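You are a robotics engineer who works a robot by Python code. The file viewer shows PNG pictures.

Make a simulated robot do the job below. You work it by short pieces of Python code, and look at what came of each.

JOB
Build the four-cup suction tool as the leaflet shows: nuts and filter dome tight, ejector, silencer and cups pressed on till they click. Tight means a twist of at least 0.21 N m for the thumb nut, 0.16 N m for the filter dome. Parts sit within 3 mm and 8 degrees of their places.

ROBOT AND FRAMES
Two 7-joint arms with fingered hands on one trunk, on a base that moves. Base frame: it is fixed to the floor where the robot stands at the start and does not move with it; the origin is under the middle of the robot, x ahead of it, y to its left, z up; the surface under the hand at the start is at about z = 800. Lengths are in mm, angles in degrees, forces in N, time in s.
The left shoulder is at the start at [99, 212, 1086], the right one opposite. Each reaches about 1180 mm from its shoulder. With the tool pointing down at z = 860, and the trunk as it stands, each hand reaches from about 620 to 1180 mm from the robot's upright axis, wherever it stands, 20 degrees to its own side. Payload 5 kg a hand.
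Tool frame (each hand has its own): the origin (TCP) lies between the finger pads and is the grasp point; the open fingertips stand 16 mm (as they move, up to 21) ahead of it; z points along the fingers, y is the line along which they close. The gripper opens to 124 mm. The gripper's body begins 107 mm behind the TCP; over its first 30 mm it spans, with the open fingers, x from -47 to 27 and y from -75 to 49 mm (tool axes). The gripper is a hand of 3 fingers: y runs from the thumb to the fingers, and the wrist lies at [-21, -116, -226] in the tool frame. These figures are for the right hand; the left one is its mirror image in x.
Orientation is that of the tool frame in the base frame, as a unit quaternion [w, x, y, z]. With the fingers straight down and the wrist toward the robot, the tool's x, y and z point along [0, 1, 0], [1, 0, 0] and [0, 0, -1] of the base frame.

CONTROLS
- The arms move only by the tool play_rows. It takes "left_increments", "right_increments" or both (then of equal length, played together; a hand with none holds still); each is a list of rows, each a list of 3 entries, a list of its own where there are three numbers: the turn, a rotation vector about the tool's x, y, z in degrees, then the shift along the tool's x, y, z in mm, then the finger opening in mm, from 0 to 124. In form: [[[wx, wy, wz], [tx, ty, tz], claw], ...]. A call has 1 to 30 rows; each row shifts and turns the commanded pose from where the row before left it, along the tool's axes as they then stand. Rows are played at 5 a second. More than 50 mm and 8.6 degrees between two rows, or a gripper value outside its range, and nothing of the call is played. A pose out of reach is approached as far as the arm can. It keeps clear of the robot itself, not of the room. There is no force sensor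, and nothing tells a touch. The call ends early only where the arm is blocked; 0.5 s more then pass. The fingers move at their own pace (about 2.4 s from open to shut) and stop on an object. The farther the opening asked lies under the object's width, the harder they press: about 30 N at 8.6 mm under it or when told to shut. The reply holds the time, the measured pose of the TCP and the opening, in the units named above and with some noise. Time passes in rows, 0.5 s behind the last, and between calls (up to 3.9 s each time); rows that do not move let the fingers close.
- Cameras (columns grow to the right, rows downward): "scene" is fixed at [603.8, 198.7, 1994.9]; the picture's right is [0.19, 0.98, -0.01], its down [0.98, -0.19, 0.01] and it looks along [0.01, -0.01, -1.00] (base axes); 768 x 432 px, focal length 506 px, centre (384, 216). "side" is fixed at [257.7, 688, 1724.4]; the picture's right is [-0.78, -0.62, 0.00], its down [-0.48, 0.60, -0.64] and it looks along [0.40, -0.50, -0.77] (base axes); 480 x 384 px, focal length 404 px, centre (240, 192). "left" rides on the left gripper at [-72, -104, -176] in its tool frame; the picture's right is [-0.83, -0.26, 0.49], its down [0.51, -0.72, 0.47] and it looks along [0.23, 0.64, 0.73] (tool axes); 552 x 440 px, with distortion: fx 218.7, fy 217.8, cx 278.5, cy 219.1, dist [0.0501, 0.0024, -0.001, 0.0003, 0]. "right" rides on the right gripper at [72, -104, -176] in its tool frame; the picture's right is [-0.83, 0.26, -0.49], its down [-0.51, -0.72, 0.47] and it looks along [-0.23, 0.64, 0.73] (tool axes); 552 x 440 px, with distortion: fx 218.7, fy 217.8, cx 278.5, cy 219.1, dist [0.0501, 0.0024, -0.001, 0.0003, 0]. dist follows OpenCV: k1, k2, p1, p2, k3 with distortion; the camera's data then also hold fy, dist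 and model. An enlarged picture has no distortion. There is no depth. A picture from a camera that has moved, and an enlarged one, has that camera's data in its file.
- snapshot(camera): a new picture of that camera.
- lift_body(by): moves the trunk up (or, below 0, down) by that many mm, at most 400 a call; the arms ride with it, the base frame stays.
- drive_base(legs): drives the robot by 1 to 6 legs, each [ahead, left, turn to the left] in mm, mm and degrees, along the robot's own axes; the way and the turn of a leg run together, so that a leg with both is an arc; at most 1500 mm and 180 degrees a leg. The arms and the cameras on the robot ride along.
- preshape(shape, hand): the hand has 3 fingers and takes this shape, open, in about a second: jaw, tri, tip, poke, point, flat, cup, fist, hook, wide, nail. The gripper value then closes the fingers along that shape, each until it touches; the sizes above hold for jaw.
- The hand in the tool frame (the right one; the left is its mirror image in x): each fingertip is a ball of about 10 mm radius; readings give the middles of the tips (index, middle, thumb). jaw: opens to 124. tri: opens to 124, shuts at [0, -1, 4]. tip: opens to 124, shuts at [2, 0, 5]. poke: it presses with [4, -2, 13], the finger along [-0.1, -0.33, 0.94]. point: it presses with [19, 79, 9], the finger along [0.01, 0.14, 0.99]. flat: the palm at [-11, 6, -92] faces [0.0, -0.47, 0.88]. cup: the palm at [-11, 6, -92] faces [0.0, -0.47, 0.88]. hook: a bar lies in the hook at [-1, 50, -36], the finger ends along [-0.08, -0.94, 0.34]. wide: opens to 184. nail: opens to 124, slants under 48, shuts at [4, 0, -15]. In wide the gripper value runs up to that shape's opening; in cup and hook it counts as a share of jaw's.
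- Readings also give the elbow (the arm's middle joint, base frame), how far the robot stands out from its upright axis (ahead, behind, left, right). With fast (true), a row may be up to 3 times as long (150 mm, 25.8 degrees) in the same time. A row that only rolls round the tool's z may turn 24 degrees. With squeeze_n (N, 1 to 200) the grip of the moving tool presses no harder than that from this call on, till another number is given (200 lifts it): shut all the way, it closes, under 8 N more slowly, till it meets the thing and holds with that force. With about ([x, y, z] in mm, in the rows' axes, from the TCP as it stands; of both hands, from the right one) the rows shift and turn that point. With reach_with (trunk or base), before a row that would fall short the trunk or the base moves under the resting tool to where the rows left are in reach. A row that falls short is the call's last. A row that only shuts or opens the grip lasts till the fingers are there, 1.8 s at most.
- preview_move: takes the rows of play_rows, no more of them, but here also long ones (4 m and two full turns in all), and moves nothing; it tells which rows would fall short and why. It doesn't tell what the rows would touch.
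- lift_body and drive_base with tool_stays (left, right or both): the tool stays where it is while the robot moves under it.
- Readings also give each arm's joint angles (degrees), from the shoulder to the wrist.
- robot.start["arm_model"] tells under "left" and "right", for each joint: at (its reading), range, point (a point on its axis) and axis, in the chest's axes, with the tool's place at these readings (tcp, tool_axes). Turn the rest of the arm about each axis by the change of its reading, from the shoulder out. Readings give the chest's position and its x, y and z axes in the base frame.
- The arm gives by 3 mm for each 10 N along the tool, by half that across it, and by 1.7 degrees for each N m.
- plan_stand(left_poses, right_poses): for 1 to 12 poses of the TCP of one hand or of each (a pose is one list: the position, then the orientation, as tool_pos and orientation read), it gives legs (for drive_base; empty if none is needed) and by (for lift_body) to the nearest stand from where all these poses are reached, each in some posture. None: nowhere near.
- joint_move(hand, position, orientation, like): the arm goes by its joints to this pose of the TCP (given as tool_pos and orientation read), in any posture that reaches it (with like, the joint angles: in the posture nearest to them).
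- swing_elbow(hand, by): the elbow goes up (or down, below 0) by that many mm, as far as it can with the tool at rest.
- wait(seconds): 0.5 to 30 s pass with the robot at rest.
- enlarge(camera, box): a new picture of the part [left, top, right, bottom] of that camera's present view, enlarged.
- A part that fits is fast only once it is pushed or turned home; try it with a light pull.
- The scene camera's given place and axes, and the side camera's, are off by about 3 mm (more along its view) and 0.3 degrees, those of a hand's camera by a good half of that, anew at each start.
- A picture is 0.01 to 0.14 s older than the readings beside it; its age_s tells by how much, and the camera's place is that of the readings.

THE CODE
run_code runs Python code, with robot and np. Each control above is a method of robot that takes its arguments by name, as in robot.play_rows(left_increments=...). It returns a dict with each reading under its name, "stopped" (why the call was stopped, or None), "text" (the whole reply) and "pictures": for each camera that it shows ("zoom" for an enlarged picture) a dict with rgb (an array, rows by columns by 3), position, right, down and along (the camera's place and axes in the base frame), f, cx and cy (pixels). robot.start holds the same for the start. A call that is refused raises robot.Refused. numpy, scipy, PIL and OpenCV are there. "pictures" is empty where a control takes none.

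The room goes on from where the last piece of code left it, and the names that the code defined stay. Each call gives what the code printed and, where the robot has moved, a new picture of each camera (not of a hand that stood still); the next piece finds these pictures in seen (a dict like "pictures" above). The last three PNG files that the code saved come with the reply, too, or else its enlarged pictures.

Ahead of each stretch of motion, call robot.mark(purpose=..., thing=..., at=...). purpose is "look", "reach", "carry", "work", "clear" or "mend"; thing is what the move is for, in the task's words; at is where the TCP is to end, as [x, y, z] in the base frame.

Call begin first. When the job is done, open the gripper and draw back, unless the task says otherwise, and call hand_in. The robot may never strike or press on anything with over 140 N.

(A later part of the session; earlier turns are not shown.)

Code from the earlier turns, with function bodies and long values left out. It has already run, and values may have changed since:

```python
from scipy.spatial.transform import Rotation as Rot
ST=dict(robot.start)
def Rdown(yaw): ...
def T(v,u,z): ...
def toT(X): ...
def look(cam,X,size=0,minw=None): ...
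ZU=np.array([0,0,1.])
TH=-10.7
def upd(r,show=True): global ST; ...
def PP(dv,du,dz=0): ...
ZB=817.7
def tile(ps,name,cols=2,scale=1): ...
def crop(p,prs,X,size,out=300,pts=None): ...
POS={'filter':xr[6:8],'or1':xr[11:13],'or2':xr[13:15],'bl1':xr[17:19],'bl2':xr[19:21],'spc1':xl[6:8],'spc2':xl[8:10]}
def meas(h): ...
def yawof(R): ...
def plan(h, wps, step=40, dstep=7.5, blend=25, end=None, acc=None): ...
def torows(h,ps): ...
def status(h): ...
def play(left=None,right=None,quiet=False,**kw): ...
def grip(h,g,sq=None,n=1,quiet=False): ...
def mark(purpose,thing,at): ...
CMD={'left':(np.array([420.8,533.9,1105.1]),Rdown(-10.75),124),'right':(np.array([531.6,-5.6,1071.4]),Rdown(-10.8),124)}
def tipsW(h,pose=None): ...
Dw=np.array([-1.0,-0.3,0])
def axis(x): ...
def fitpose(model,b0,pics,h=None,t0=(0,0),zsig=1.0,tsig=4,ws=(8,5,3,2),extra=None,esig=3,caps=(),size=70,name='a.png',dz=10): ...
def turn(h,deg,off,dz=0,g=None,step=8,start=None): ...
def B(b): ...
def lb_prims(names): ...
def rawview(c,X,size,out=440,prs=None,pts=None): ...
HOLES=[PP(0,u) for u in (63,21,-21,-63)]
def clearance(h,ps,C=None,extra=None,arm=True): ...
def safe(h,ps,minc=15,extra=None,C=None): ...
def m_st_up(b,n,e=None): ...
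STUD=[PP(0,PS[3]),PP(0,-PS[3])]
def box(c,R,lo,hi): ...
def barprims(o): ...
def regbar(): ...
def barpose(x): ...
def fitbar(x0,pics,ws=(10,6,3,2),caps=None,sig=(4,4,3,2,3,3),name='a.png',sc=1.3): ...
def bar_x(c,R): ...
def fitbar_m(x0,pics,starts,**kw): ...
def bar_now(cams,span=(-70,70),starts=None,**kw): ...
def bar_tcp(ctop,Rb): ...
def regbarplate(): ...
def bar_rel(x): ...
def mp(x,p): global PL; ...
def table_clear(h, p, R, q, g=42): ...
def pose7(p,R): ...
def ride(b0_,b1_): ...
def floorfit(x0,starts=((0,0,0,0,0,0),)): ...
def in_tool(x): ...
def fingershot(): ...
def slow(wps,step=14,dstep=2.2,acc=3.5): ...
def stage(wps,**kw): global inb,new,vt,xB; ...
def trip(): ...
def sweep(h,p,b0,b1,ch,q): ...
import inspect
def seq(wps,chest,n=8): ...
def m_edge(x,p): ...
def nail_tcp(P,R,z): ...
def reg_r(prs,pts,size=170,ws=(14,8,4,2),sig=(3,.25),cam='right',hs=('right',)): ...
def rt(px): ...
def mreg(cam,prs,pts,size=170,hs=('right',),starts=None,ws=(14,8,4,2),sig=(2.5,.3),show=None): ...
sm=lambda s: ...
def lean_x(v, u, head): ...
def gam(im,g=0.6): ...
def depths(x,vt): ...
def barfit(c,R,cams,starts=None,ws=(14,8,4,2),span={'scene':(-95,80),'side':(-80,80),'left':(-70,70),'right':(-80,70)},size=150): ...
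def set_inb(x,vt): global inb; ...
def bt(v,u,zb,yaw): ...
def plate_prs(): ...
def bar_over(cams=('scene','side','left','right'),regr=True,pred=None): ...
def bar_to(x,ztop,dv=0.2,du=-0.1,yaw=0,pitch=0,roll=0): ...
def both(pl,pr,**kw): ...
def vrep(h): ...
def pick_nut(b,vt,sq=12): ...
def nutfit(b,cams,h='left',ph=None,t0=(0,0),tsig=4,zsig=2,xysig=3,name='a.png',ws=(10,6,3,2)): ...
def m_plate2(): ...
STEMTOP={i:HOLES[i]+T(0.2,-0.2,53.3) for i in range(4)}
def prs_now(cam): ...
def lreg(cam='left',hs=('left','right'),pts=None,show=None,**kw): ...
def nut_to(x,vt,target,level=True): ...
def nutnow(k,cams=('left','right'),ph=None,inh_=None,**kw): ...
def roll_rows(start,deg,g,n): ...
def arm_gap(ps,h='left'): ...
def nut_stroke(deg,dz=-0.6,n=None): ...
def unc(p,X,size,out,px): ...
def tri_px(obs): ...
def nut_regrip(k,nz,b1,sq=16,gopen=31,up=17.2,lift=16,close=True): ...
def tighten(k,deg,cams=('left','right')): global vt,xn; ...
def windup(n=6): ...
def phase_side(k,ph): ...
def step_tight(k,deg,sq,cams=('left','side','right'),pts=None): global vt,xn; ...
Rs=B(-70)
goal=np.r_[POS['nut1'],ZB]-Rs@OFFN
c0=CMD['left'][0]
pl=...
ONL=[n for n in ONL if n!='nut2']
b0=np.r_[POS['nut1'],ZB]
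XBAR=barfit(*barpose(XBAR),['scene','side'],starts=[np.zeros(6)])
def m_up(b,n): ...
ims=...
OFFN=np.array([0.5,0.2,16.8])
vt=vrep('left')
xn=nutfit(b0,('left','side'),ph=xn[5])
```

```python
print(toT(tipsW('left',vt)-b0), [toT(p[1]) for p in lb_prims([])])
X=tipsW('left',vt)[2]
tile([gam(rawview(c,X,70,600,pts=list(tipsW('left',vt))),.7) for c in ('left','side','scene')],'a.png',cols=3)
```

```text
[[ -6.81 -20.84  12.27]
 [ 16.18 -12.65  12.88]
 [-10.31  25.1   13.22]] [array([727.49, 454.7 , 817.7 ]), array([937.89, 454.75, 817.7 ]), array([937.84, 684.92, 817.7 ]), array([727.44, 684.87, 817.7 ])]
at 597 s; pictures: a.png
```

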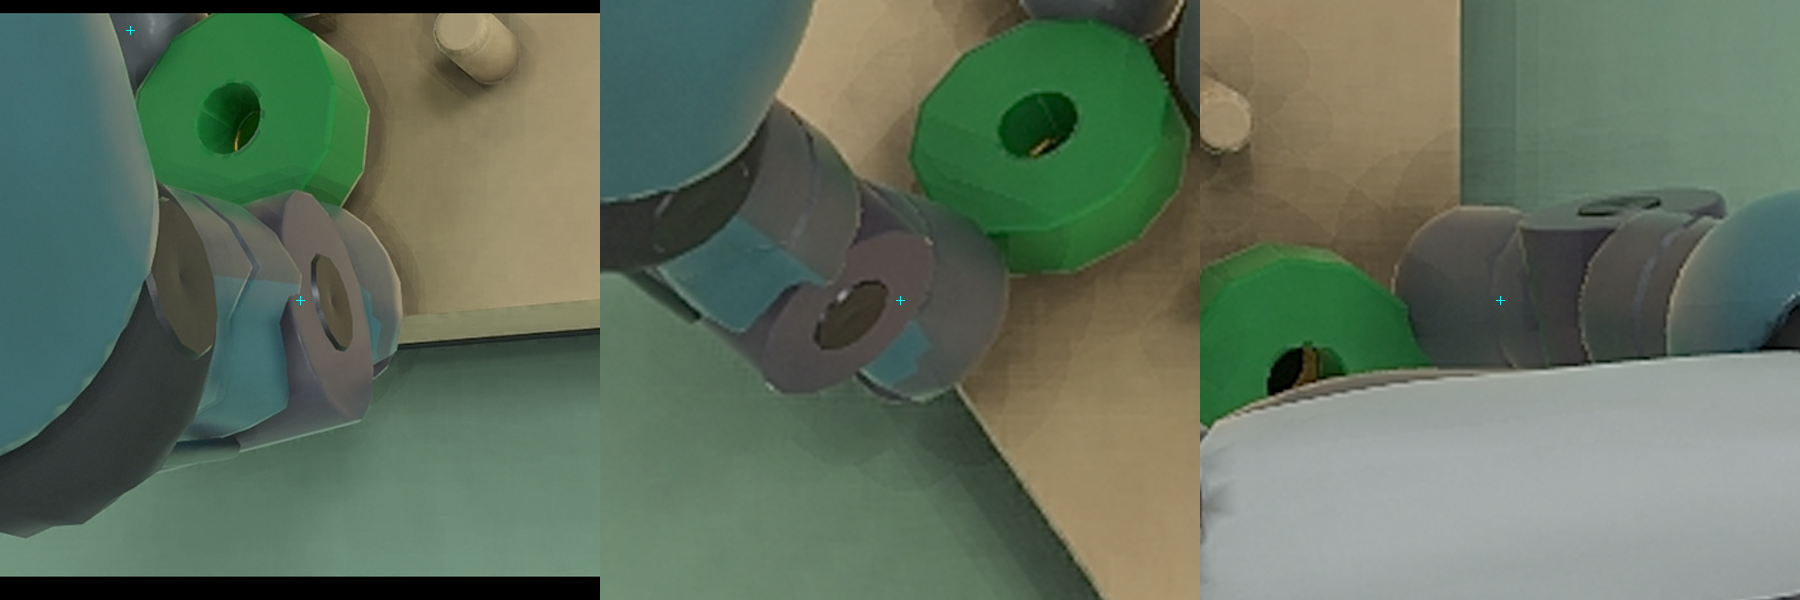

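```python
c0,R0_,g0=CMD['left']; mark('carry','thumb nut',STUD[1]+[0,0,53])
play(left=[(c0+[0,0,z],R0_,0.) for z in (.4,.9,1.4,1.9,2.2,2.2)])
g=mreg('left',lb_prims([n for n in ONL if n!='nut1']),[meas('left')[0]-[0,0,20],T(790,540,820),T(800,620,820)],size=150,hs=('left',),ws=(16,10,6,3,2),starts=[np.array([1,-1,.8]),np.zeros(3)])
vt=vrep('left'); xn=nutfit(vt[0]+vt[1]@np.array([1,-.5,18]),('left','side'),ph=xn[5],ws=(16,10,6,3,2)); print(xn-np.r_[b0,0,0,0],'nut in tool',vt[1].T@(xn[:3]-vt[0]),vt[1].T@axis(xn))
```

```text
left t598.6 pos [904.6 501.9 834.4] yaw -80.9 err [ 1.57 -1.14 -2.51] [ 0.09  0.35 -0.24] w 18.0 tips [[-12.9, 13.6, 5.7], [12.7, 17.7, 4.9], [-0.7, -23.6, 3.8]] q [-44, 135, 68, 65, 136, -60, -64]
   left scores [369, 369] adj [ 0.27 -1.52  0.97  0.01  0.07 -0.  ]
  left vt-cmd [ 0.1  -1.75 -1.65] rot [-0.01  0.11 -0.19]
  score 0.66
[-0.75  3.26  0.64  1.21  1.88 -6.13] nut in tool [ 1.06 -2.9  16.92] [ 0.03  0.03 -1.  ]
at 599 s; pictures: scene, side, a.png
```

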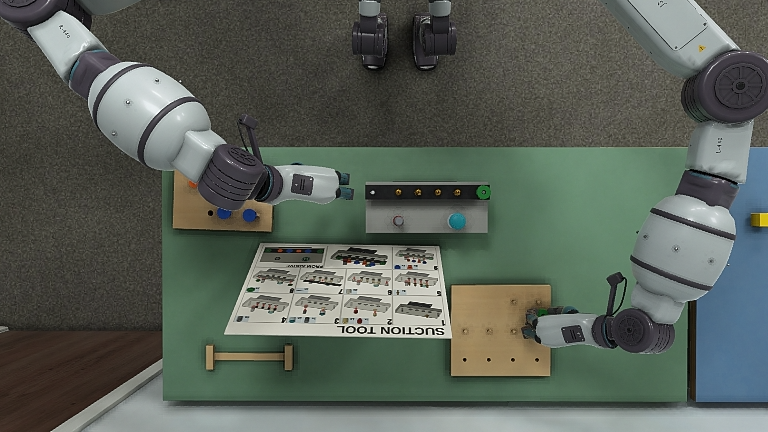

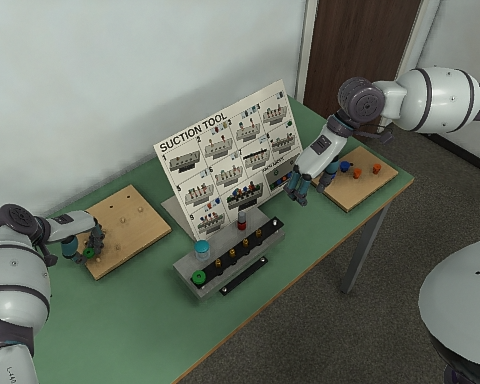

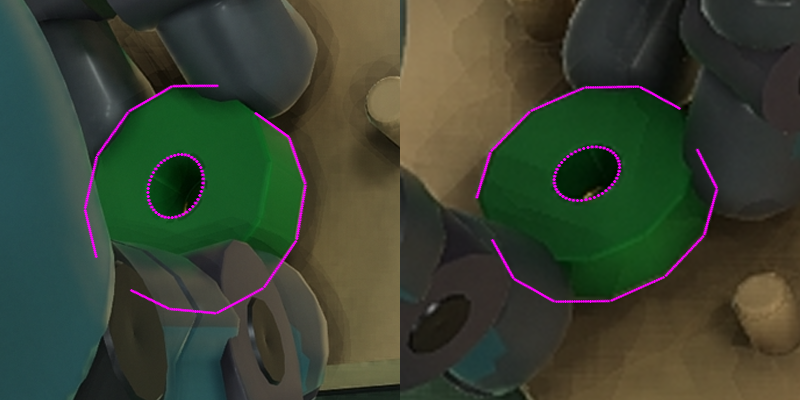

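```python
inh=vt[1].T@(xn[:3]-vt[0]); PH0=xn[5]-yawof(vt[1]); ONL=[n for n in ONL if n!='nut1']
c0=CMD['left'][0]; ct=toT(c0)
pl=plan('left',[(c0+[0,0,14],None,None,8),(T(ct[0]-8,ct[1]-4,905),B(-62),None),(T(650,585,962),B(0),None),(T(515,511,966),B(72),None)],step=32,blend=35,end=5)
print([np.round(toT(p[0])).astype(int).tolist() for p in pl]); safe('left',pl); play(left=pl)
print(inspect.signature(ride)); print(ST['robot x, y, heading'])
```

```text
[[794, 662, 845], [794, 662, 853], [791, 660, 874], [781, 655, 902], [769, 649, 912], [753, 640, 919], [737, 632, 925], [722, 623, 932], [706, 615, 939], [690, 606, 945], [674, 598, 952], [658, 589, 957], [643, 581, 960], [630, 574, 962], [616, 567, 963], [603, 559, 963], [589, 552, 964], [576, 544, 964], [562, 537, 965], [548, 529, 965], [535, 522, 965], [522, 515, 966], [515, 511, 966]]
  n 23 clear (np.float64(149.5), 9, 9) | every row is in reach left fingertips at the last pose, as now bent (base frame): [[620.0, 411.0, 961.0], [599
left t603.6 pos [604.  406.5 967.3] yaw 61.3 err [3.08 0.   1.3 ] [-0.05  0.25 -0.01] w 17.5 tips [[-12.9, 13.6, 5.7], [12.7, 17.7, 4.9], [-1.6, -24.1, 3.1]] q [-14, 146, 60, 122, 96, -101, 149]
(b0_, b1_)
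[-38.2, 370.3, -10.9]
at 604 s; pictures: scene, left, side
```

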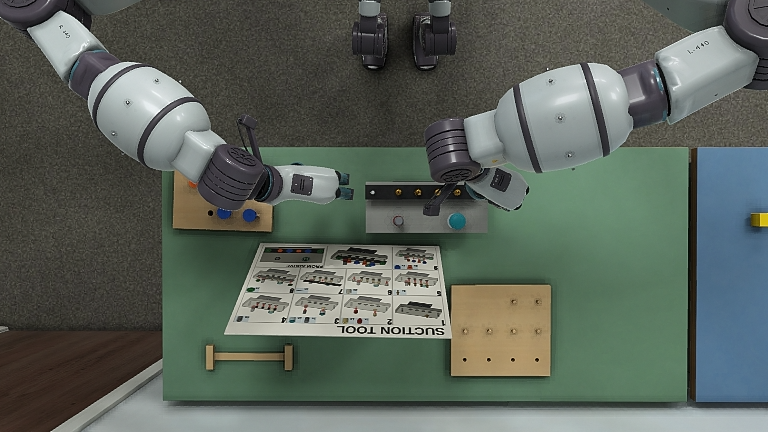

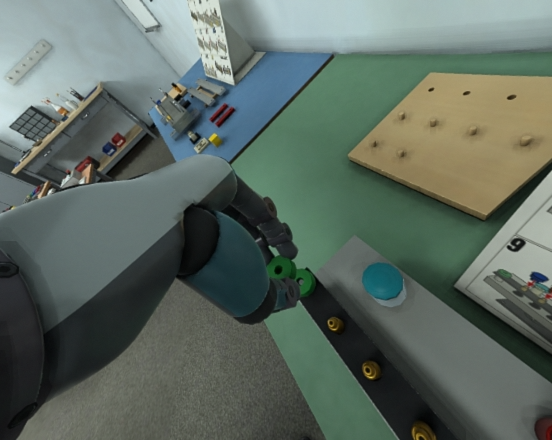

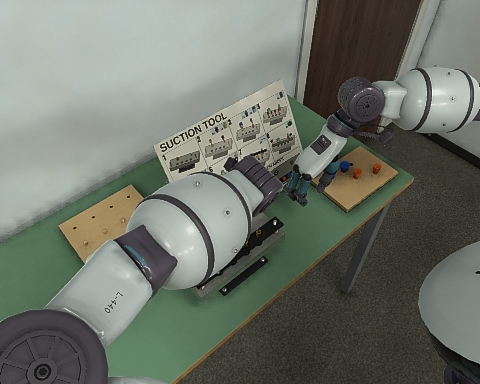

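```python
mark('carry','thumb nut',STUD[1]+[0,0,96])
r=upd(robot.drive_base(legs=[[0,-236,0]])); print(ST['robot x, y, heading'],ST['time'])
for h in ('left','right'):
    p,R=meas(h); print(h,toT(p),yawof(R)-TH,ST[h+'_width']); CMD[h]=(p+Dw,Rdown(yawof(R)),CMD[h][2])
lreg('left',pts=[PP(25,-110,10),PP(25,-20,10),PP(25,80,10)],show='b.png'); vt=vrep('left')
```

```text
[-83.7, 139.3, -10.7] 606.1
left [517.15 274.9  966.3 ] 72.0994540787738 17.5
right [499.97 -64.49 951.3 ] 80.30515904664351 41.6
   left scores [660, 660, 659, 659, 659, 659, 659] adj [-0.66 -1.19 -0.58 -0.22  0.09  0.14]
  left vt-cmd [-0.7  -0.03  2.33] rot [0.13 0.72 0.06]
at 606 s; pictures: scene, right, left, side, b.png
```

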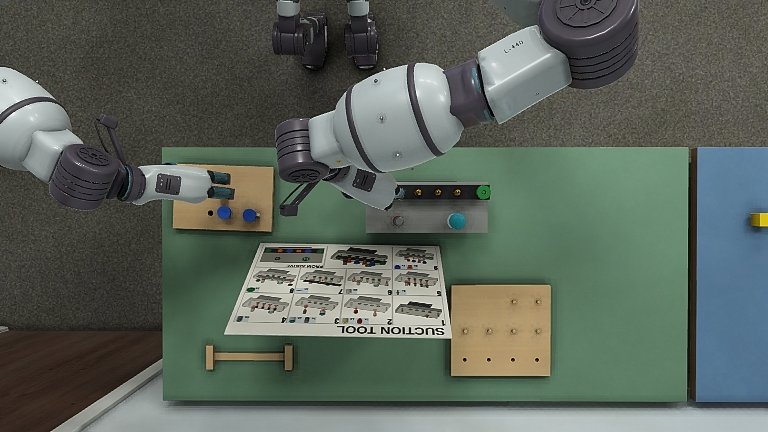

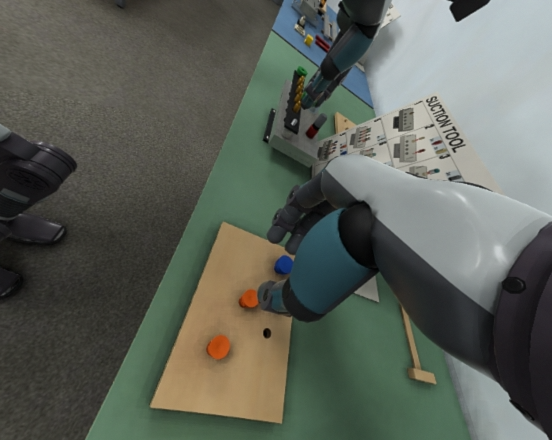

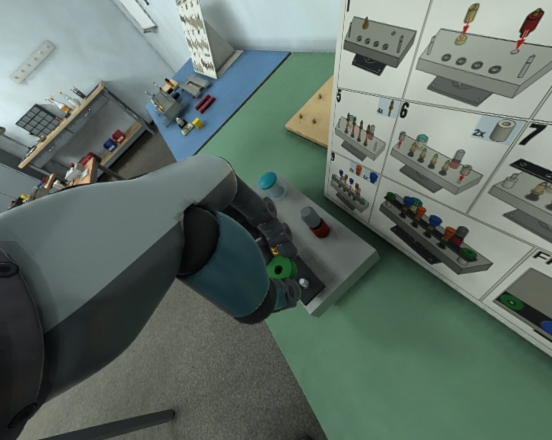

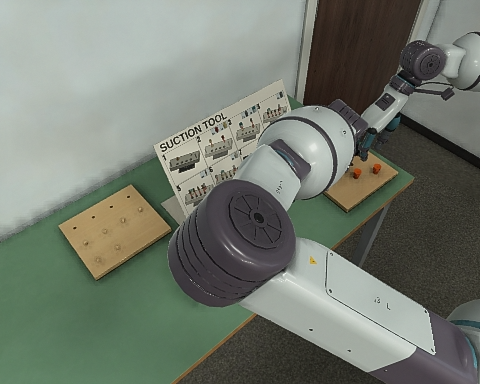

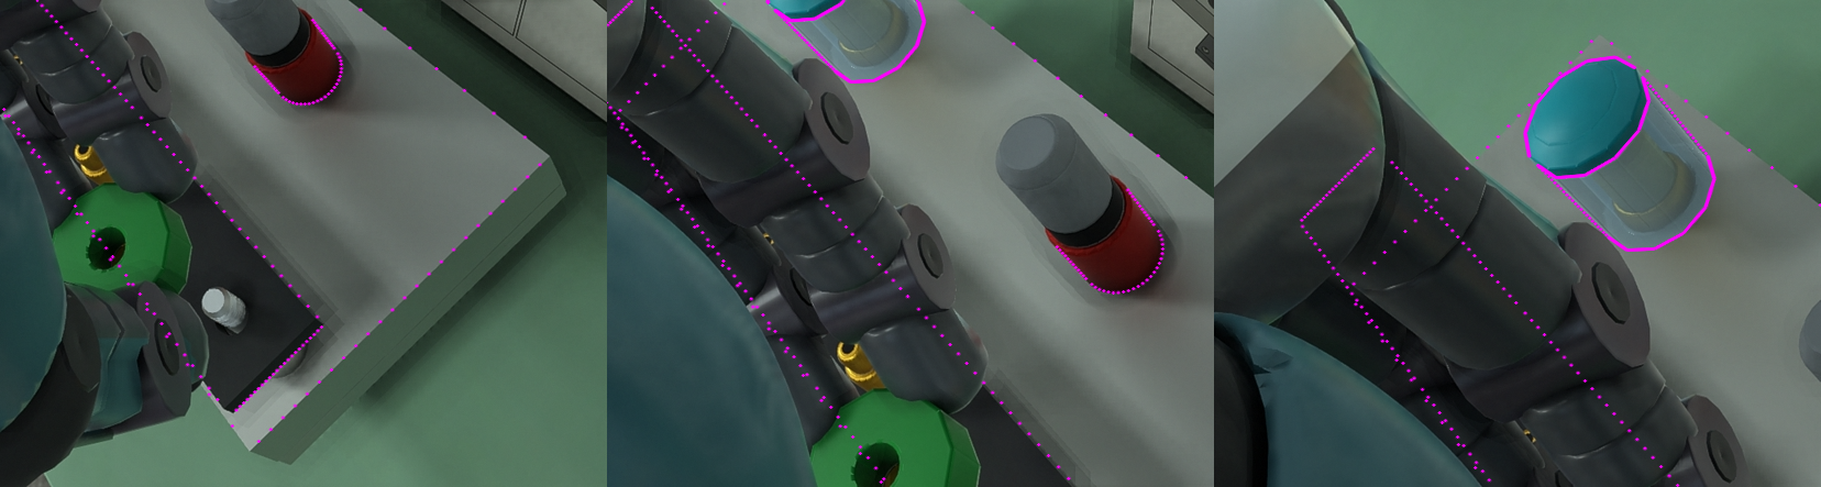

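```python
RP={0:[PP(25,-70,10),PP(25,0,10),PP(25,85,10)],1:[PP(25,-110,10),PP(25,-20,10),PP(25,80,10)]}
def nutnow(k,cams=('left','right'),ph=None,inh_=None,**kw):
    lreg('left',pts=RP[k],starts=[np.zeros(3),np.array([1.5,0,1]),np.array([-1.5,0,1]),np.array([0,-2,1.])]); vt=vrep('left')
    if 'right' in cams: lreg('right',pts=[PP(25,-90,10),PP(25,60,10)],starts=[np.zeros(3),np.array([0,0,-2.]),np.array([0,-2,-1.])],show=kw.pop('show',None))
    x=nutfit(vt[0]+vt[1]@(inh if inh_ is None else inh_),cams,ph=PH0+yawof(vt[1]) if ph is None else ph,**{**dict(tsig=2,zsig=1.5),**kw})
    print('  nut-stud',toT(x[:3]-STUD[k]),'tilt',x[3:5],'ph %.1f'%(x[5]%30),'ph-yaw %.1f'%((x[5]-yawof(vt[1]))%30),'in tool',vt[1].T@(x[:3]-vt[0]),vt[1].T@axis(x)); return x,vt
xn,vt=nutnow(1,show='b.png',t0=(0,0),tsig=3)
```

```text
left scores [669, 668, 668, 668] adj [-0.63 -1.27 -0.6  -0.23  0.08  0.14]
  left vt-cmd [-0.67 -0.04  2.35] rot [0.12 0.72 0.07]
   right scores [516, 514, 514] adj [-2.12 -1.07  0.07 -0.05 -0.03  0.01]
  score 0.53
  nut-stud [-1.38 -2.16 80.35] tilt [-0.57 -0.66] ph 16.4 ph-yaw 14.9 in tool [ 1.12 -2.09 18.32] [ 0.03 -0.   -1.  ]
at 606 s; pictures: b.png, a.png
```

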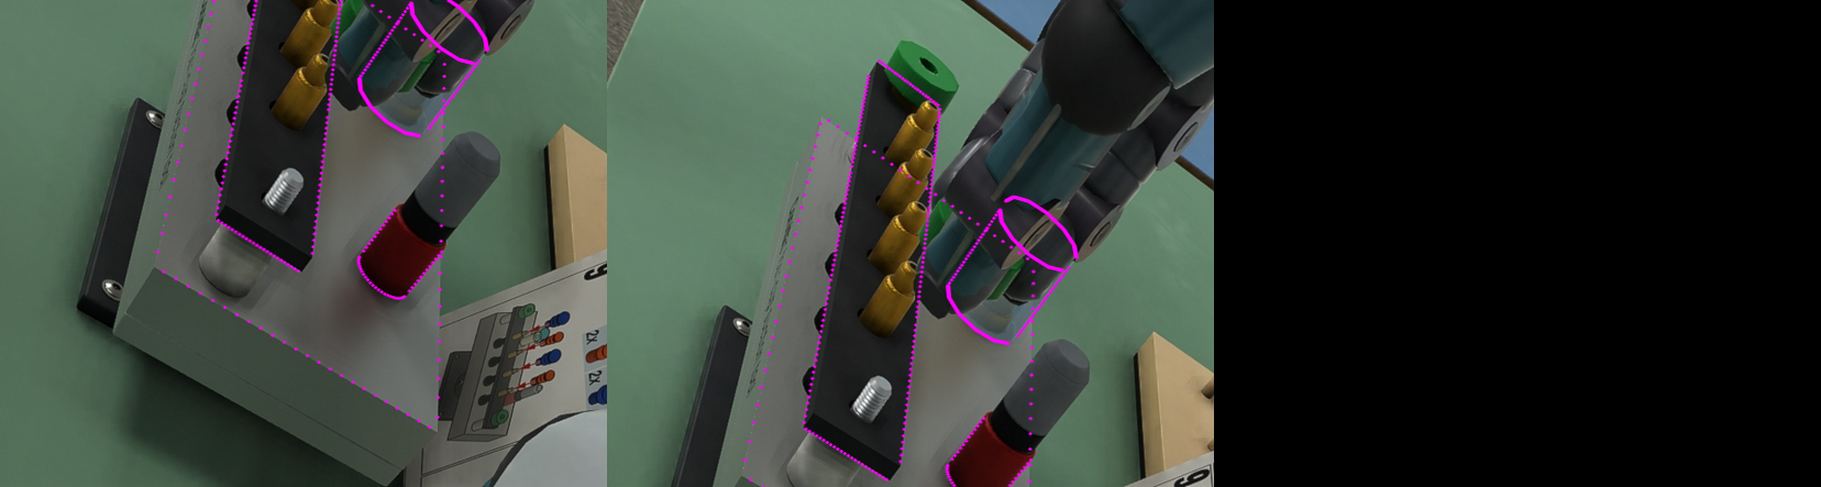

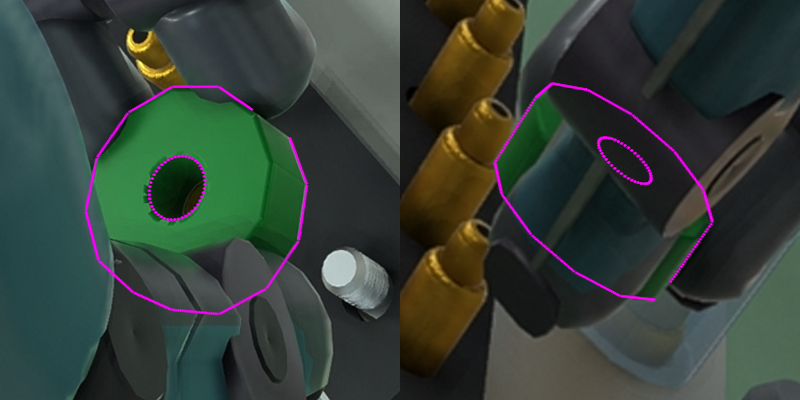

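```python
inh=vt[1].T@(xn[:3]-vt[0]); PH0=xn[5]-yawof(vt[1])
p1_,R1_=nut_to(xn,vt,STUD[1]+[0,0,44.2],level=False); c0,R0_,g0=CMD['left']
play(left=[(c0+np.r_[(p1_-c0)[:2]*a,(p1_-c0)[2]*s],R1_,g0) for a,s in ((.3,.08),(.7,.26),(1,.5),(1,.7),(1,.85),(1,.94),(1,1))])
xn,vt=nutnow(1)
```

```text
left t608.7 pos [559.5 178.9 929.9] yaw 61.4 err [-0.46  3.23 -0.25] [ 0.08  0.33 -0.  ] w 17.5 tips [[-12.9, 13.6, 5.7], [12.7, 17.7, 4.9], [-1.6, -24.1, 3.1]] q [-17, 147, 58, 123, 94, -99, 151]
   left scores [640, 639, 638, 638] adj [-1.44 -2.72 -0.64 -0.21  0.15  0.18]
  left vt-cmd [-1.05  0.85  2.62] rot [-0.02  0.8   0.06]
   right scores [296, 290, 290] adj [-1.47  0.4   0.21  0.19  0.    0.04]
  score 0.49
  nut-stud [-0.41  1.11 44.15] tilt [-0.64 -0.72] ph 16.5 ph-yaw 15.0 in tool [ 1.21 -1.83 18.64] [ 0.03 -0.   -1.  ]
at 609 s; pictures: scene, left, side, a.png
```

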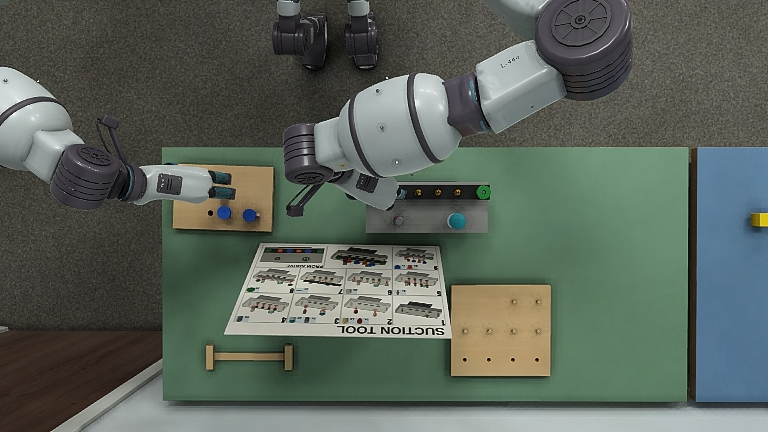

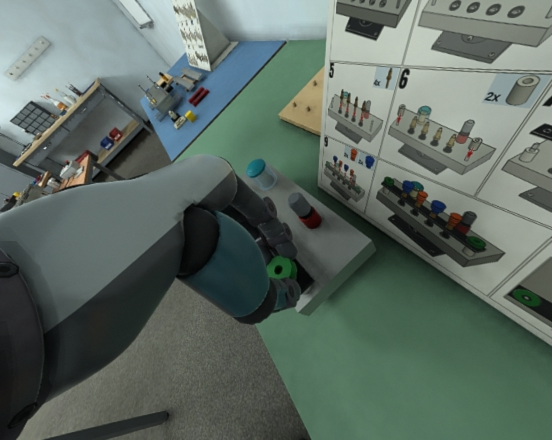

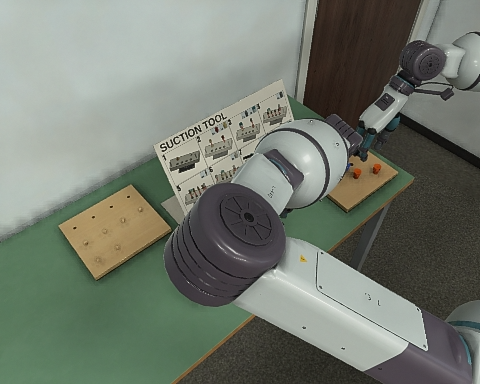

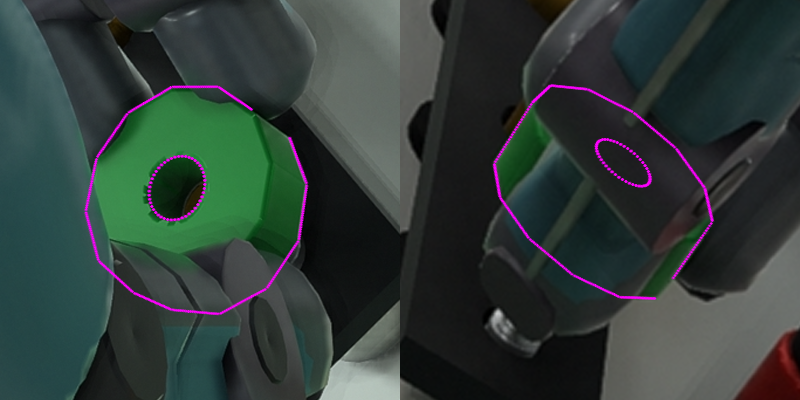

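```python
inh=vt[1].T@(xn[:3]-vt[0]); PH0=xn[5]-yawof(vt[1])
p1_,R1_=nut_to(xn,vt,STUD[1]+[0,0,34.8],level=False); c0,R0_,g0=CMD['left']
play(left=[(c0+np.r_[(p1_-c0)[:2]*a,(p1_-c0)[2]*s],R1_,g0) for a,s in ((1,.04),(1,.14),(1,.26),(1,.39),(1,.53),(1,.67),(1,.8),(1,.91),(1,1))])
xn,vt=nutnow(1)
```

```text
left t610.8 pos [562.3 176.1 921.1] yaw 61.4 err [2.14 1.6  0.31] [ 0.08  0.33 -0.  ] w 17.4 tips [[-12.9, 13.6, 5.7], [13.5, 17.7, 3.8], [-1.6, -24.1, 3.1]] q [-19, 147, 59, 123, 92, -100, 152]
   left scores [497, 496, 495, 495] adj [-1.74 -2.36 -0.13 -0.24  0.15  0.18]
  left vt-cmd [-0.89  0.97  2.97] rot [0.03 0.73 0.07]
   right scores [306, 306, 306] adj [-1.31 -0.76  0.43  0.07  0.01 -0.01]
  score 0.52
  nut-stud [ 0.22  0.41 35.34] tilt [ 0.33 -1.02] ph 16.1 ph-yaw 14.7 in tool [ 1.26 -1.57 18.44] [ 0.02 -0.02 -1.  ]
at 611 s; pictures: scene, left, side, a.png
```

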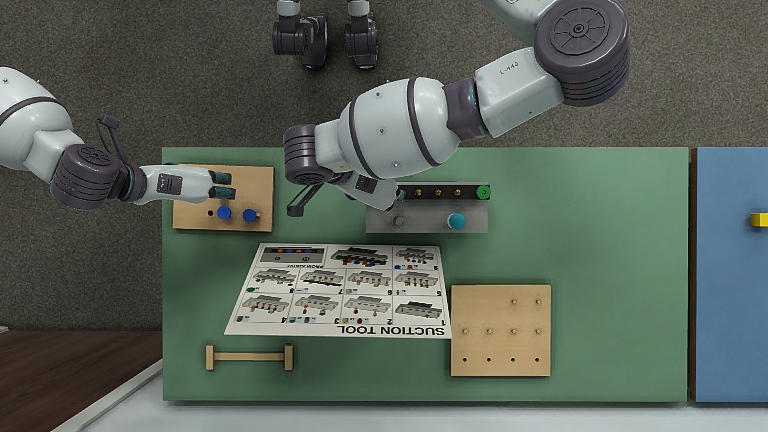

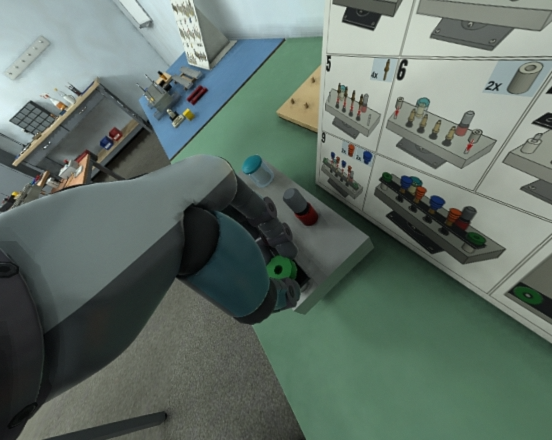

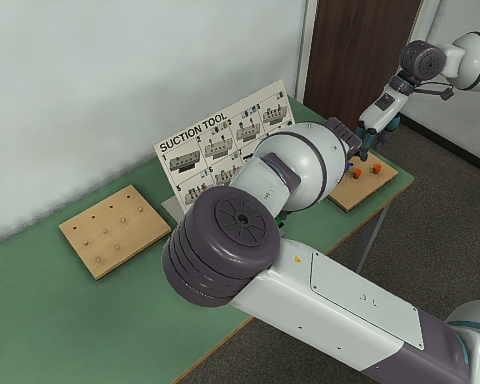

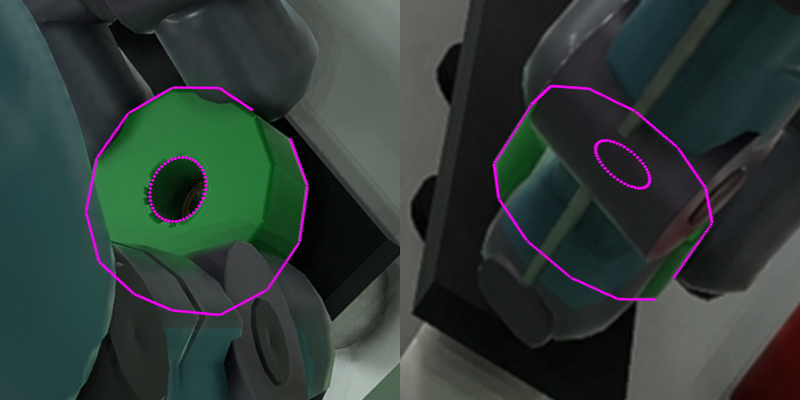

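```python
inh=vt[1].T@(xn[:3]-vt[0]); PH0=xn[5]-yawof(vt[1]); c0,R0_,g0=CMD['left']
ax_=np.array([inh[0]*.8,inh[1]*.8,0]); n=28; w=np.ones(n); w[0]=w[-1]=.3; w[1]=w[-2]=.7; w=w/w.sum()*266
s0=(c0+[0,0,-1.2],R0_,g0); chk=turn('left',-266,ax_,step=8,start=s0)
print(clearance('left',chk),arm_gap(chk),robot.preview_move(left_increments=torows('left',[s0]+chk[1::2]))['text'][:60])
rows=[[[0,0,0],(R0_.T@np.array([0,0,-1.2])).tolist(),0.]]+[[[0,0,float(a)],[0,0,0],0.] for a in w]
mark('work','thumb nut',c0)
r=upd(robot.play_rows(left_increments=rows,about=ax_.tolist()))
R1_=R0_@Rot.from_euler('z',266,degrees=True).as_matrix(); CMD['left']=(s0[0]+R0_@ax_-R1_@ax_,R1_,g0); status('left')
xn,vt=nutnow(1)
```

```text
(np.float64(107.7), 31, 14) 131.98993372608015 every row is in reach
left fingertips at the last pose, as n
left t617.0 pos [558.1 178.1 920.8] yaw 155.5 err [0.15 2.78 1.21] [0.08 0.73 0.11] w 18.3 tips [[-12.4, 13.6, 5.5], [11.6, 17.7, 4.6], [0.0, -24.2, 3.1]] q [-40, 142, 78, 100, 129, -110, -129]
   left scores [567, 567, 567, 567] adj [-0.02 -1.92  0.41  0.03 -0.2  -0.05]
  left vt-cmd [-1.9   1.65  2.08] rot [-0.13  1.12  0.37]
   right scores [678, 678, 678] adj [-2.05 -0.43 -1.44  0.   -0.04  0.03]
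  score 0.58
  nut-stud [-0.15  0.09 34.54] tilt [0.23 0.8 ] ph 21.9 ph-yaw 16.1 in tool [ 2.04 -1.9  17.12] [ 0.01  0.   -1.  ]
at 617 s; pictures: scene, left, side, a.png
```

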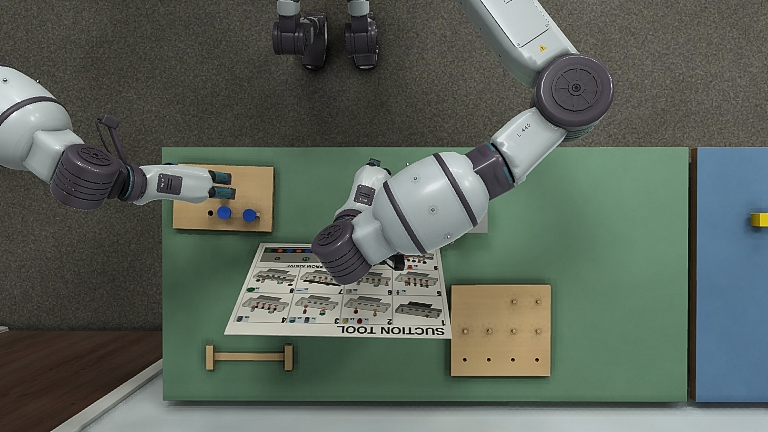

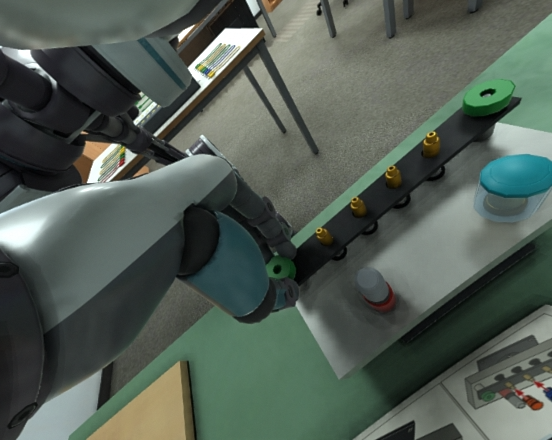

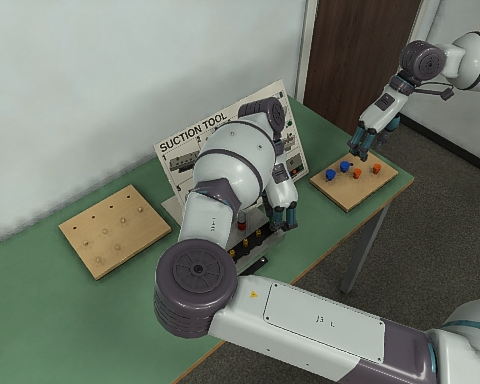

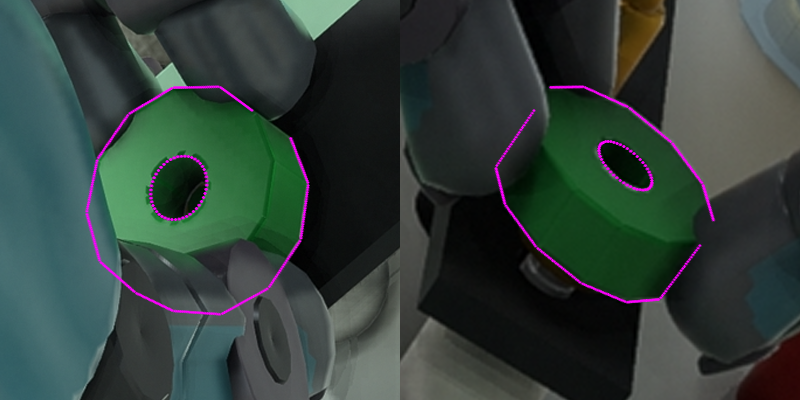

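```python
CMD['left']=(CMD['left'][0],Rot.from_rotvec(np.radians([0,0.45,0.2])).as_matrix()@CMD['left'][1],CMD['left'][2])
ELT=np.array([-1.2,1.1,1.8])
nut_regrip(1,34.55,46,sq=12,lift=10); status('left'); nut_stroke(240,dz=-0.5)
xn,vt=nutnow(1,inh_=np.array([.4,0,17.2]),ph=xn[5]-240+2)
```

```text
n 23 clear (np.float64(111.7), 3, 14) | every row is in reach left fingertips at the last pose, as now bent (base frame): [[577.0, 173.0, 915.0], [567
left t623.7 pos [560.1 174.7 919.4] yaw 35.1 err [ 2.05  1.51 -0.55] [ 0.26 -0.   -0.17] w 21.7 tips [[-12.6, 18.8, 5.0], [12.4, 19.8, 4.6], [-0.6, -23.5, 2.9]] q [-18, 141, 60, 130, 79, -93, 131]
left t629.4 pos [559.6 175.5 918.9] yaw 155.2 err [ 1.55  2.31 -0.55] [-0.47  0.52 -0.05] w 19.8 tips [[-12.4, 16.9, 4.7], [12.1, 18.1, 3.6], [-1.1, -22.1, 3.4]] q [-40, 142, 78, 100, 129, -110, -129]
   left scores [566, 566, 566, 566] adj [ 0.4  -0.04  0.89  0.08 -0.06  0.11]
  left vt-cmd [-0.92  0.59  1.05] rot [-0.51  0.81  0.04]
   right scores [702, 702, 701] adj [-1.7  -0.67 -1.92 -0.02 -0.01  0.02]
  score 0.59
  nut-stud [-0.16  0.04 33.74] tilt [0.23 0.89] ph 27.6 ph-yaw 22.3 in tool [-0.66  0.41 16.75] [ 0.01 -0.01 -1.  ]
at 629 s; pictures: scene, left, side, a.png
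```

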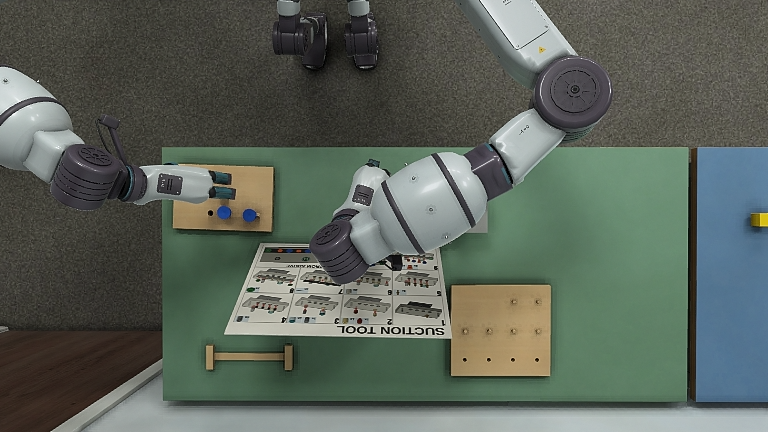

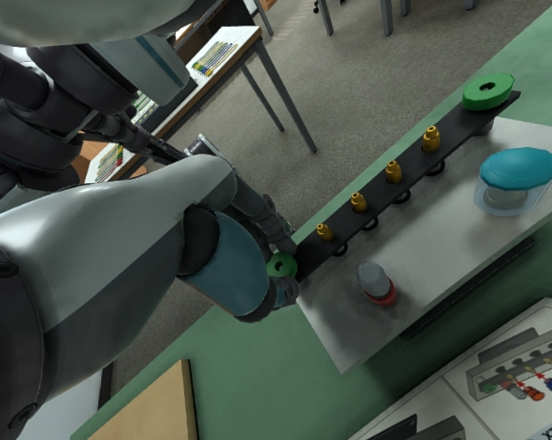

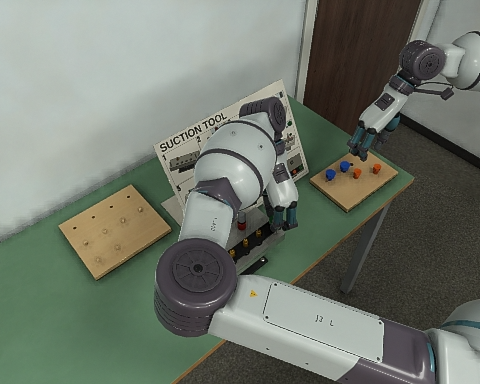

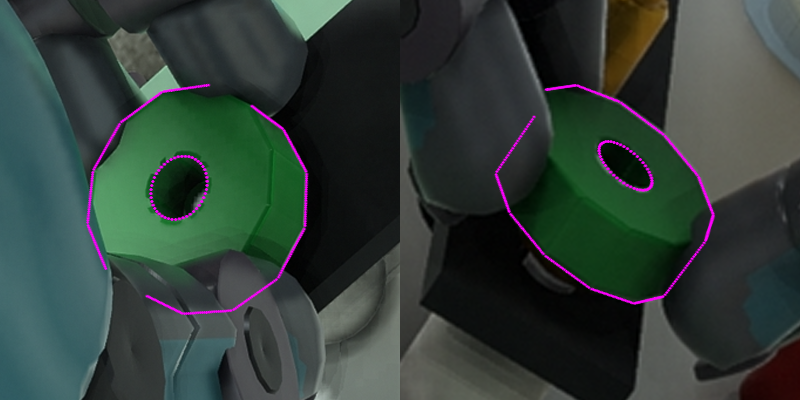

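```python
ELT=np.array([-1.0,0.8,1.3])
nut_regrip(1,33.74,46,sq=12,lift=10); nut_stroke(240,dz=-0.4)
nut_regrip(1,32.92,46,sq=12,lift=10); nut_stroke(240,dz=-0.4)
xn,vt=nutnow(1,inh_=np.array([0,0,17.2]),ph=xn[5]+4)
```

```text
n 23 clear (np.float64(111.7), 3, 14) | every row is in reach left fingertips at the last pose, as now bent (base frame): [[580.0, 174.0, 915.0], [566
left t641.6 pos [559.5 174.7 919. ] yaw 155.3 err [ 1.59  1.18 -0.24] [-0.6   0.3   0.05] w 19.3 tips [[-11.9, 18.9, 4.5], [13.5, 18.4, 4.2], [0.8, -20.7, 4.0]] q [-40, 142, 78, 100, 129, -110, -129]
  n 23 clear (np.float64(111.3), 3, 14) | every row is in reach left fingertips at the last pose, as now bent (base frame): [[581.0, 176.0, 914.0], [566
left t654.0 pos [560.8 174.9 917.8] yaw 155.5 err [ 2.89  1.38 -0.62] [-0.28  0.23  0.2 ] w 20.5 tips [[-12.4, 20.1, 4.2], [11.8, 20.2, 3.9], [0.5, -22.3, 3.6]] q [-40, 142, 78, 100, 129, -110, -129]
   left scores [566, 565, 565, 565] adj [-0.51 -0.25  0.95  0.04 -0.18 -0.1 ]
  left vt-cmd [0.33 0.84 1.23] rot [-0.3   0.46  0.58]
   right scores [694, 694, 693] adj [-2.16 -1.54 -2.2  -0.08 -0.06  0.  ]
  score 0.62
  nut-stud [-0.18  0.06 32.11] tilt [0.46 1.02] ph 4.8 ph-yaw 28.9 in tool [ 0.19  1.39 17.55] [ 0.01 -0.01 -1.  ]
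at 654 s; pictures: scene, side, a.png
```

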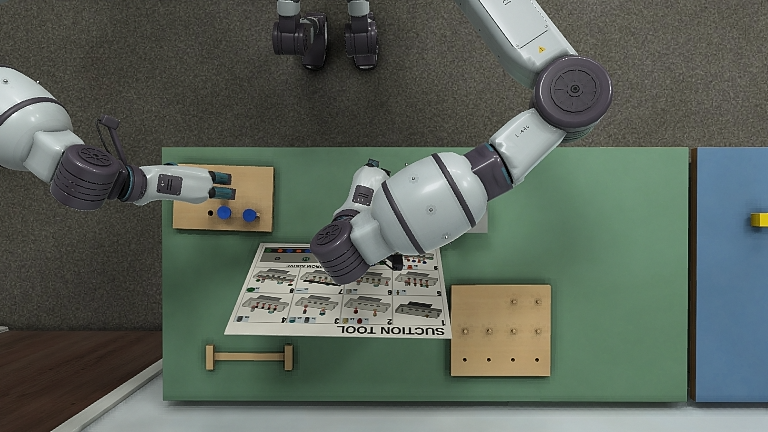

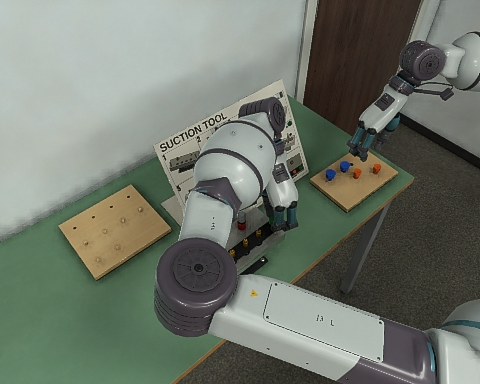

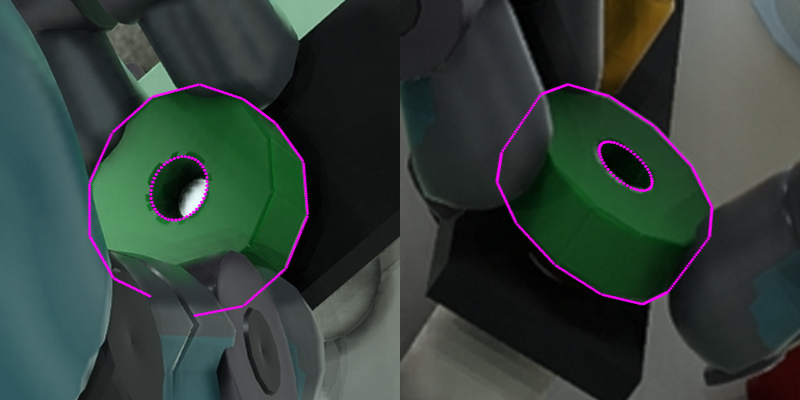

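```python
ELT=np.array([-0.6,0.8,1.3])
nut_regrip(1,32.1,46,sq=12,lift=10); nut_stroke(240,dz=-0.4)
nut_regrip(1,31.28,46,sq=16,lift=10,up=17.4); nut_stroke(240,dz=-0.3)
xn,vt=nutnow(1,inh_=np.array([0,0.5,17.4]),ph=xn[5]+6)
alt=nutfit(xn[:3],('left','right'),ph=None,tsig=1,zsig=1,xysig=1,name='b.png'); print('  alt phase',alt[5]%30,windup(1)[0])
```

```text
n 23 clear (np.float64(111.2), 3, 14) | every row is in reach left fingertips at the last pose, as now bent (base frame): [[581.0, 176.0, 914.0], [568
left t666.4 pos [559.9 175.8 917.7] yaw 155.5 err [2.38 2.21 0.1 ] [-0.25  0.39  0.2 ] w 18.2 tips [[-12.3, 17.0, 5.0], [12.6, 18.4, 5.2], [1.0, -21.9, 4.3]] q [-39, 142, 78, 100, 129, -110, -129]
  n 23 clear (np.float64(110.9), 3, 14) | every row is in reach left fingertips at the last pose, as now bent (base frame): [[579.0, 175.0, 913.0], [566
left t678.9 pos [558.3 175.3 918.2] yaw 155.6 err [0.78 1.71 1.12] [-0.34  0.32  0.3 ] w 18.0 tips [[-13.2, 17.1, 5.0], [12.9, 17.0, 4.0], [-2.0, -21.2, 3.4]] q [-40, 142, 78, 100, 129, -109, -129]
   left scores [555, 555, 555, 555] adj [-0.31 -0.18  0.87  0.09 -0.09 -0.02]
  left vt-cmd [-0.6   0.19  1.57] rot [-0.47  0.69  0.5 ]
   right scores [703, 703, 703] adj [-1.97 -1.55 -1.91 -0.06 -0.07 -0.01]
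  score 0.68
  nut-stud [-0.15  0.05 30.52] tilt [0.51 0.92] ph 11.3 ph-yaw 5.5 in tool [-0.83  0.16 18.13] [ 0.01 -0.01 -1.  ]
  score 0.67
  alt phase 11.439037917293456 [-0.55  0.49  0.46]
at 679 s; pictures: scene, side, a.png, b.png
```

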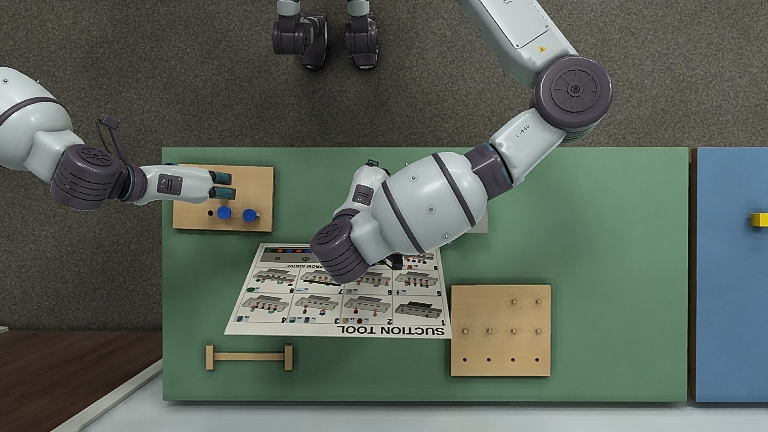

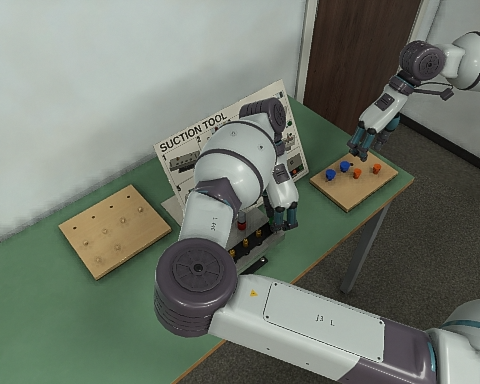

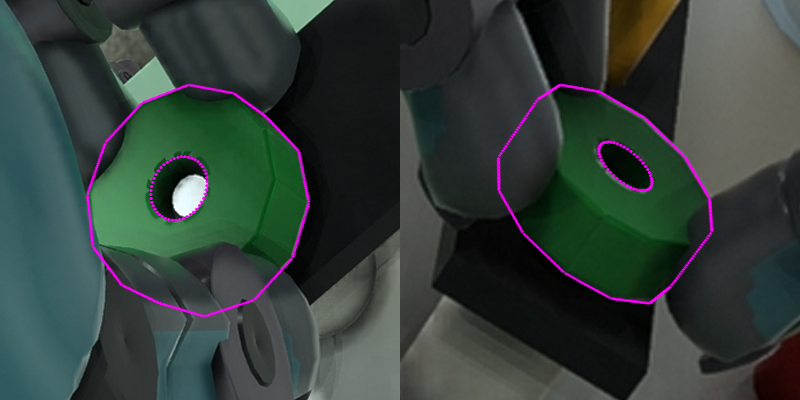

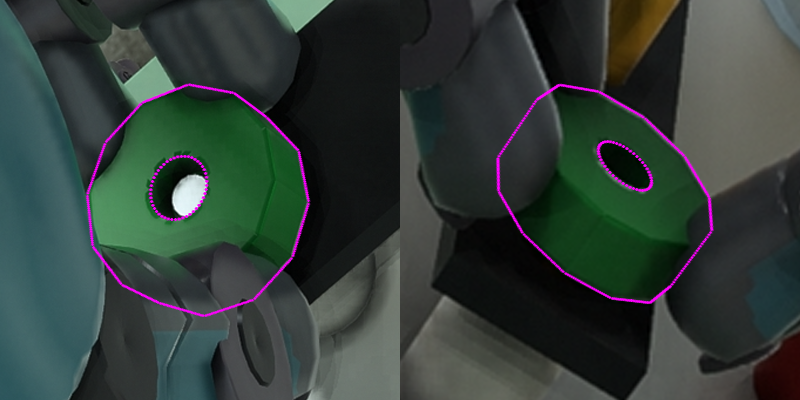

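```python
nut_regrip(1,30.5,20,sq=22,lift=10,up=17.5); status('left'); print(windup(1)[0])
step_tight(1,55,22,cams=('left','right'))
```

```text
n 22 clear (np.float64(110.6), 3, 14) | every row is in reach left fingertips at the last pose, as now bent (base frame): [[577.0, 165.0, 912.0], [573
left t685.5 pos [557.7 174.9 915.9] yaw 9.8 err [ 0.18  1.31 -0.8 ] [0.07 0.09 0.52] w 19.2 tips [[-13.2, 17.1, 5.0], [12.6, 18.9, 4.3], [-0.5, -20.9, 3.4]] q [-16, 134, 56, 135, 68, -78, 109]
[0.06 0.06 0.72]
left t688.6 pos [558.  176.6 916.4] yaw -44.8 err [ 0.48  3.01 -0.3 ] [0.21 0.09 0.88] w 19.3 tips [[-10.9, 18.2, 4.1], [12.2, 17.9, 4.4], [-3.5, -21.0, 4.1]] q [-14, 120, 52, 131, 79, -46, 42]
   left scores [113, 113] adj [ 1.   -0.91  0.32  0.04  0.03  0.11]
  left vt-cmd [-0.62  1.52  0.94] rot [ 0.04 -0.09  0.98]
   right scores [919] adj [-0.93  0.19 -1.78 -0.1  -0.15  0.06]
  score 0.71
[-0.22  0.07 30.63] phase 28.9 turned (mod 30) 12.4 of 55 [ 0.09 -0.02  1.06]
at 689 s; pictures: scene, left, side, a.png
```

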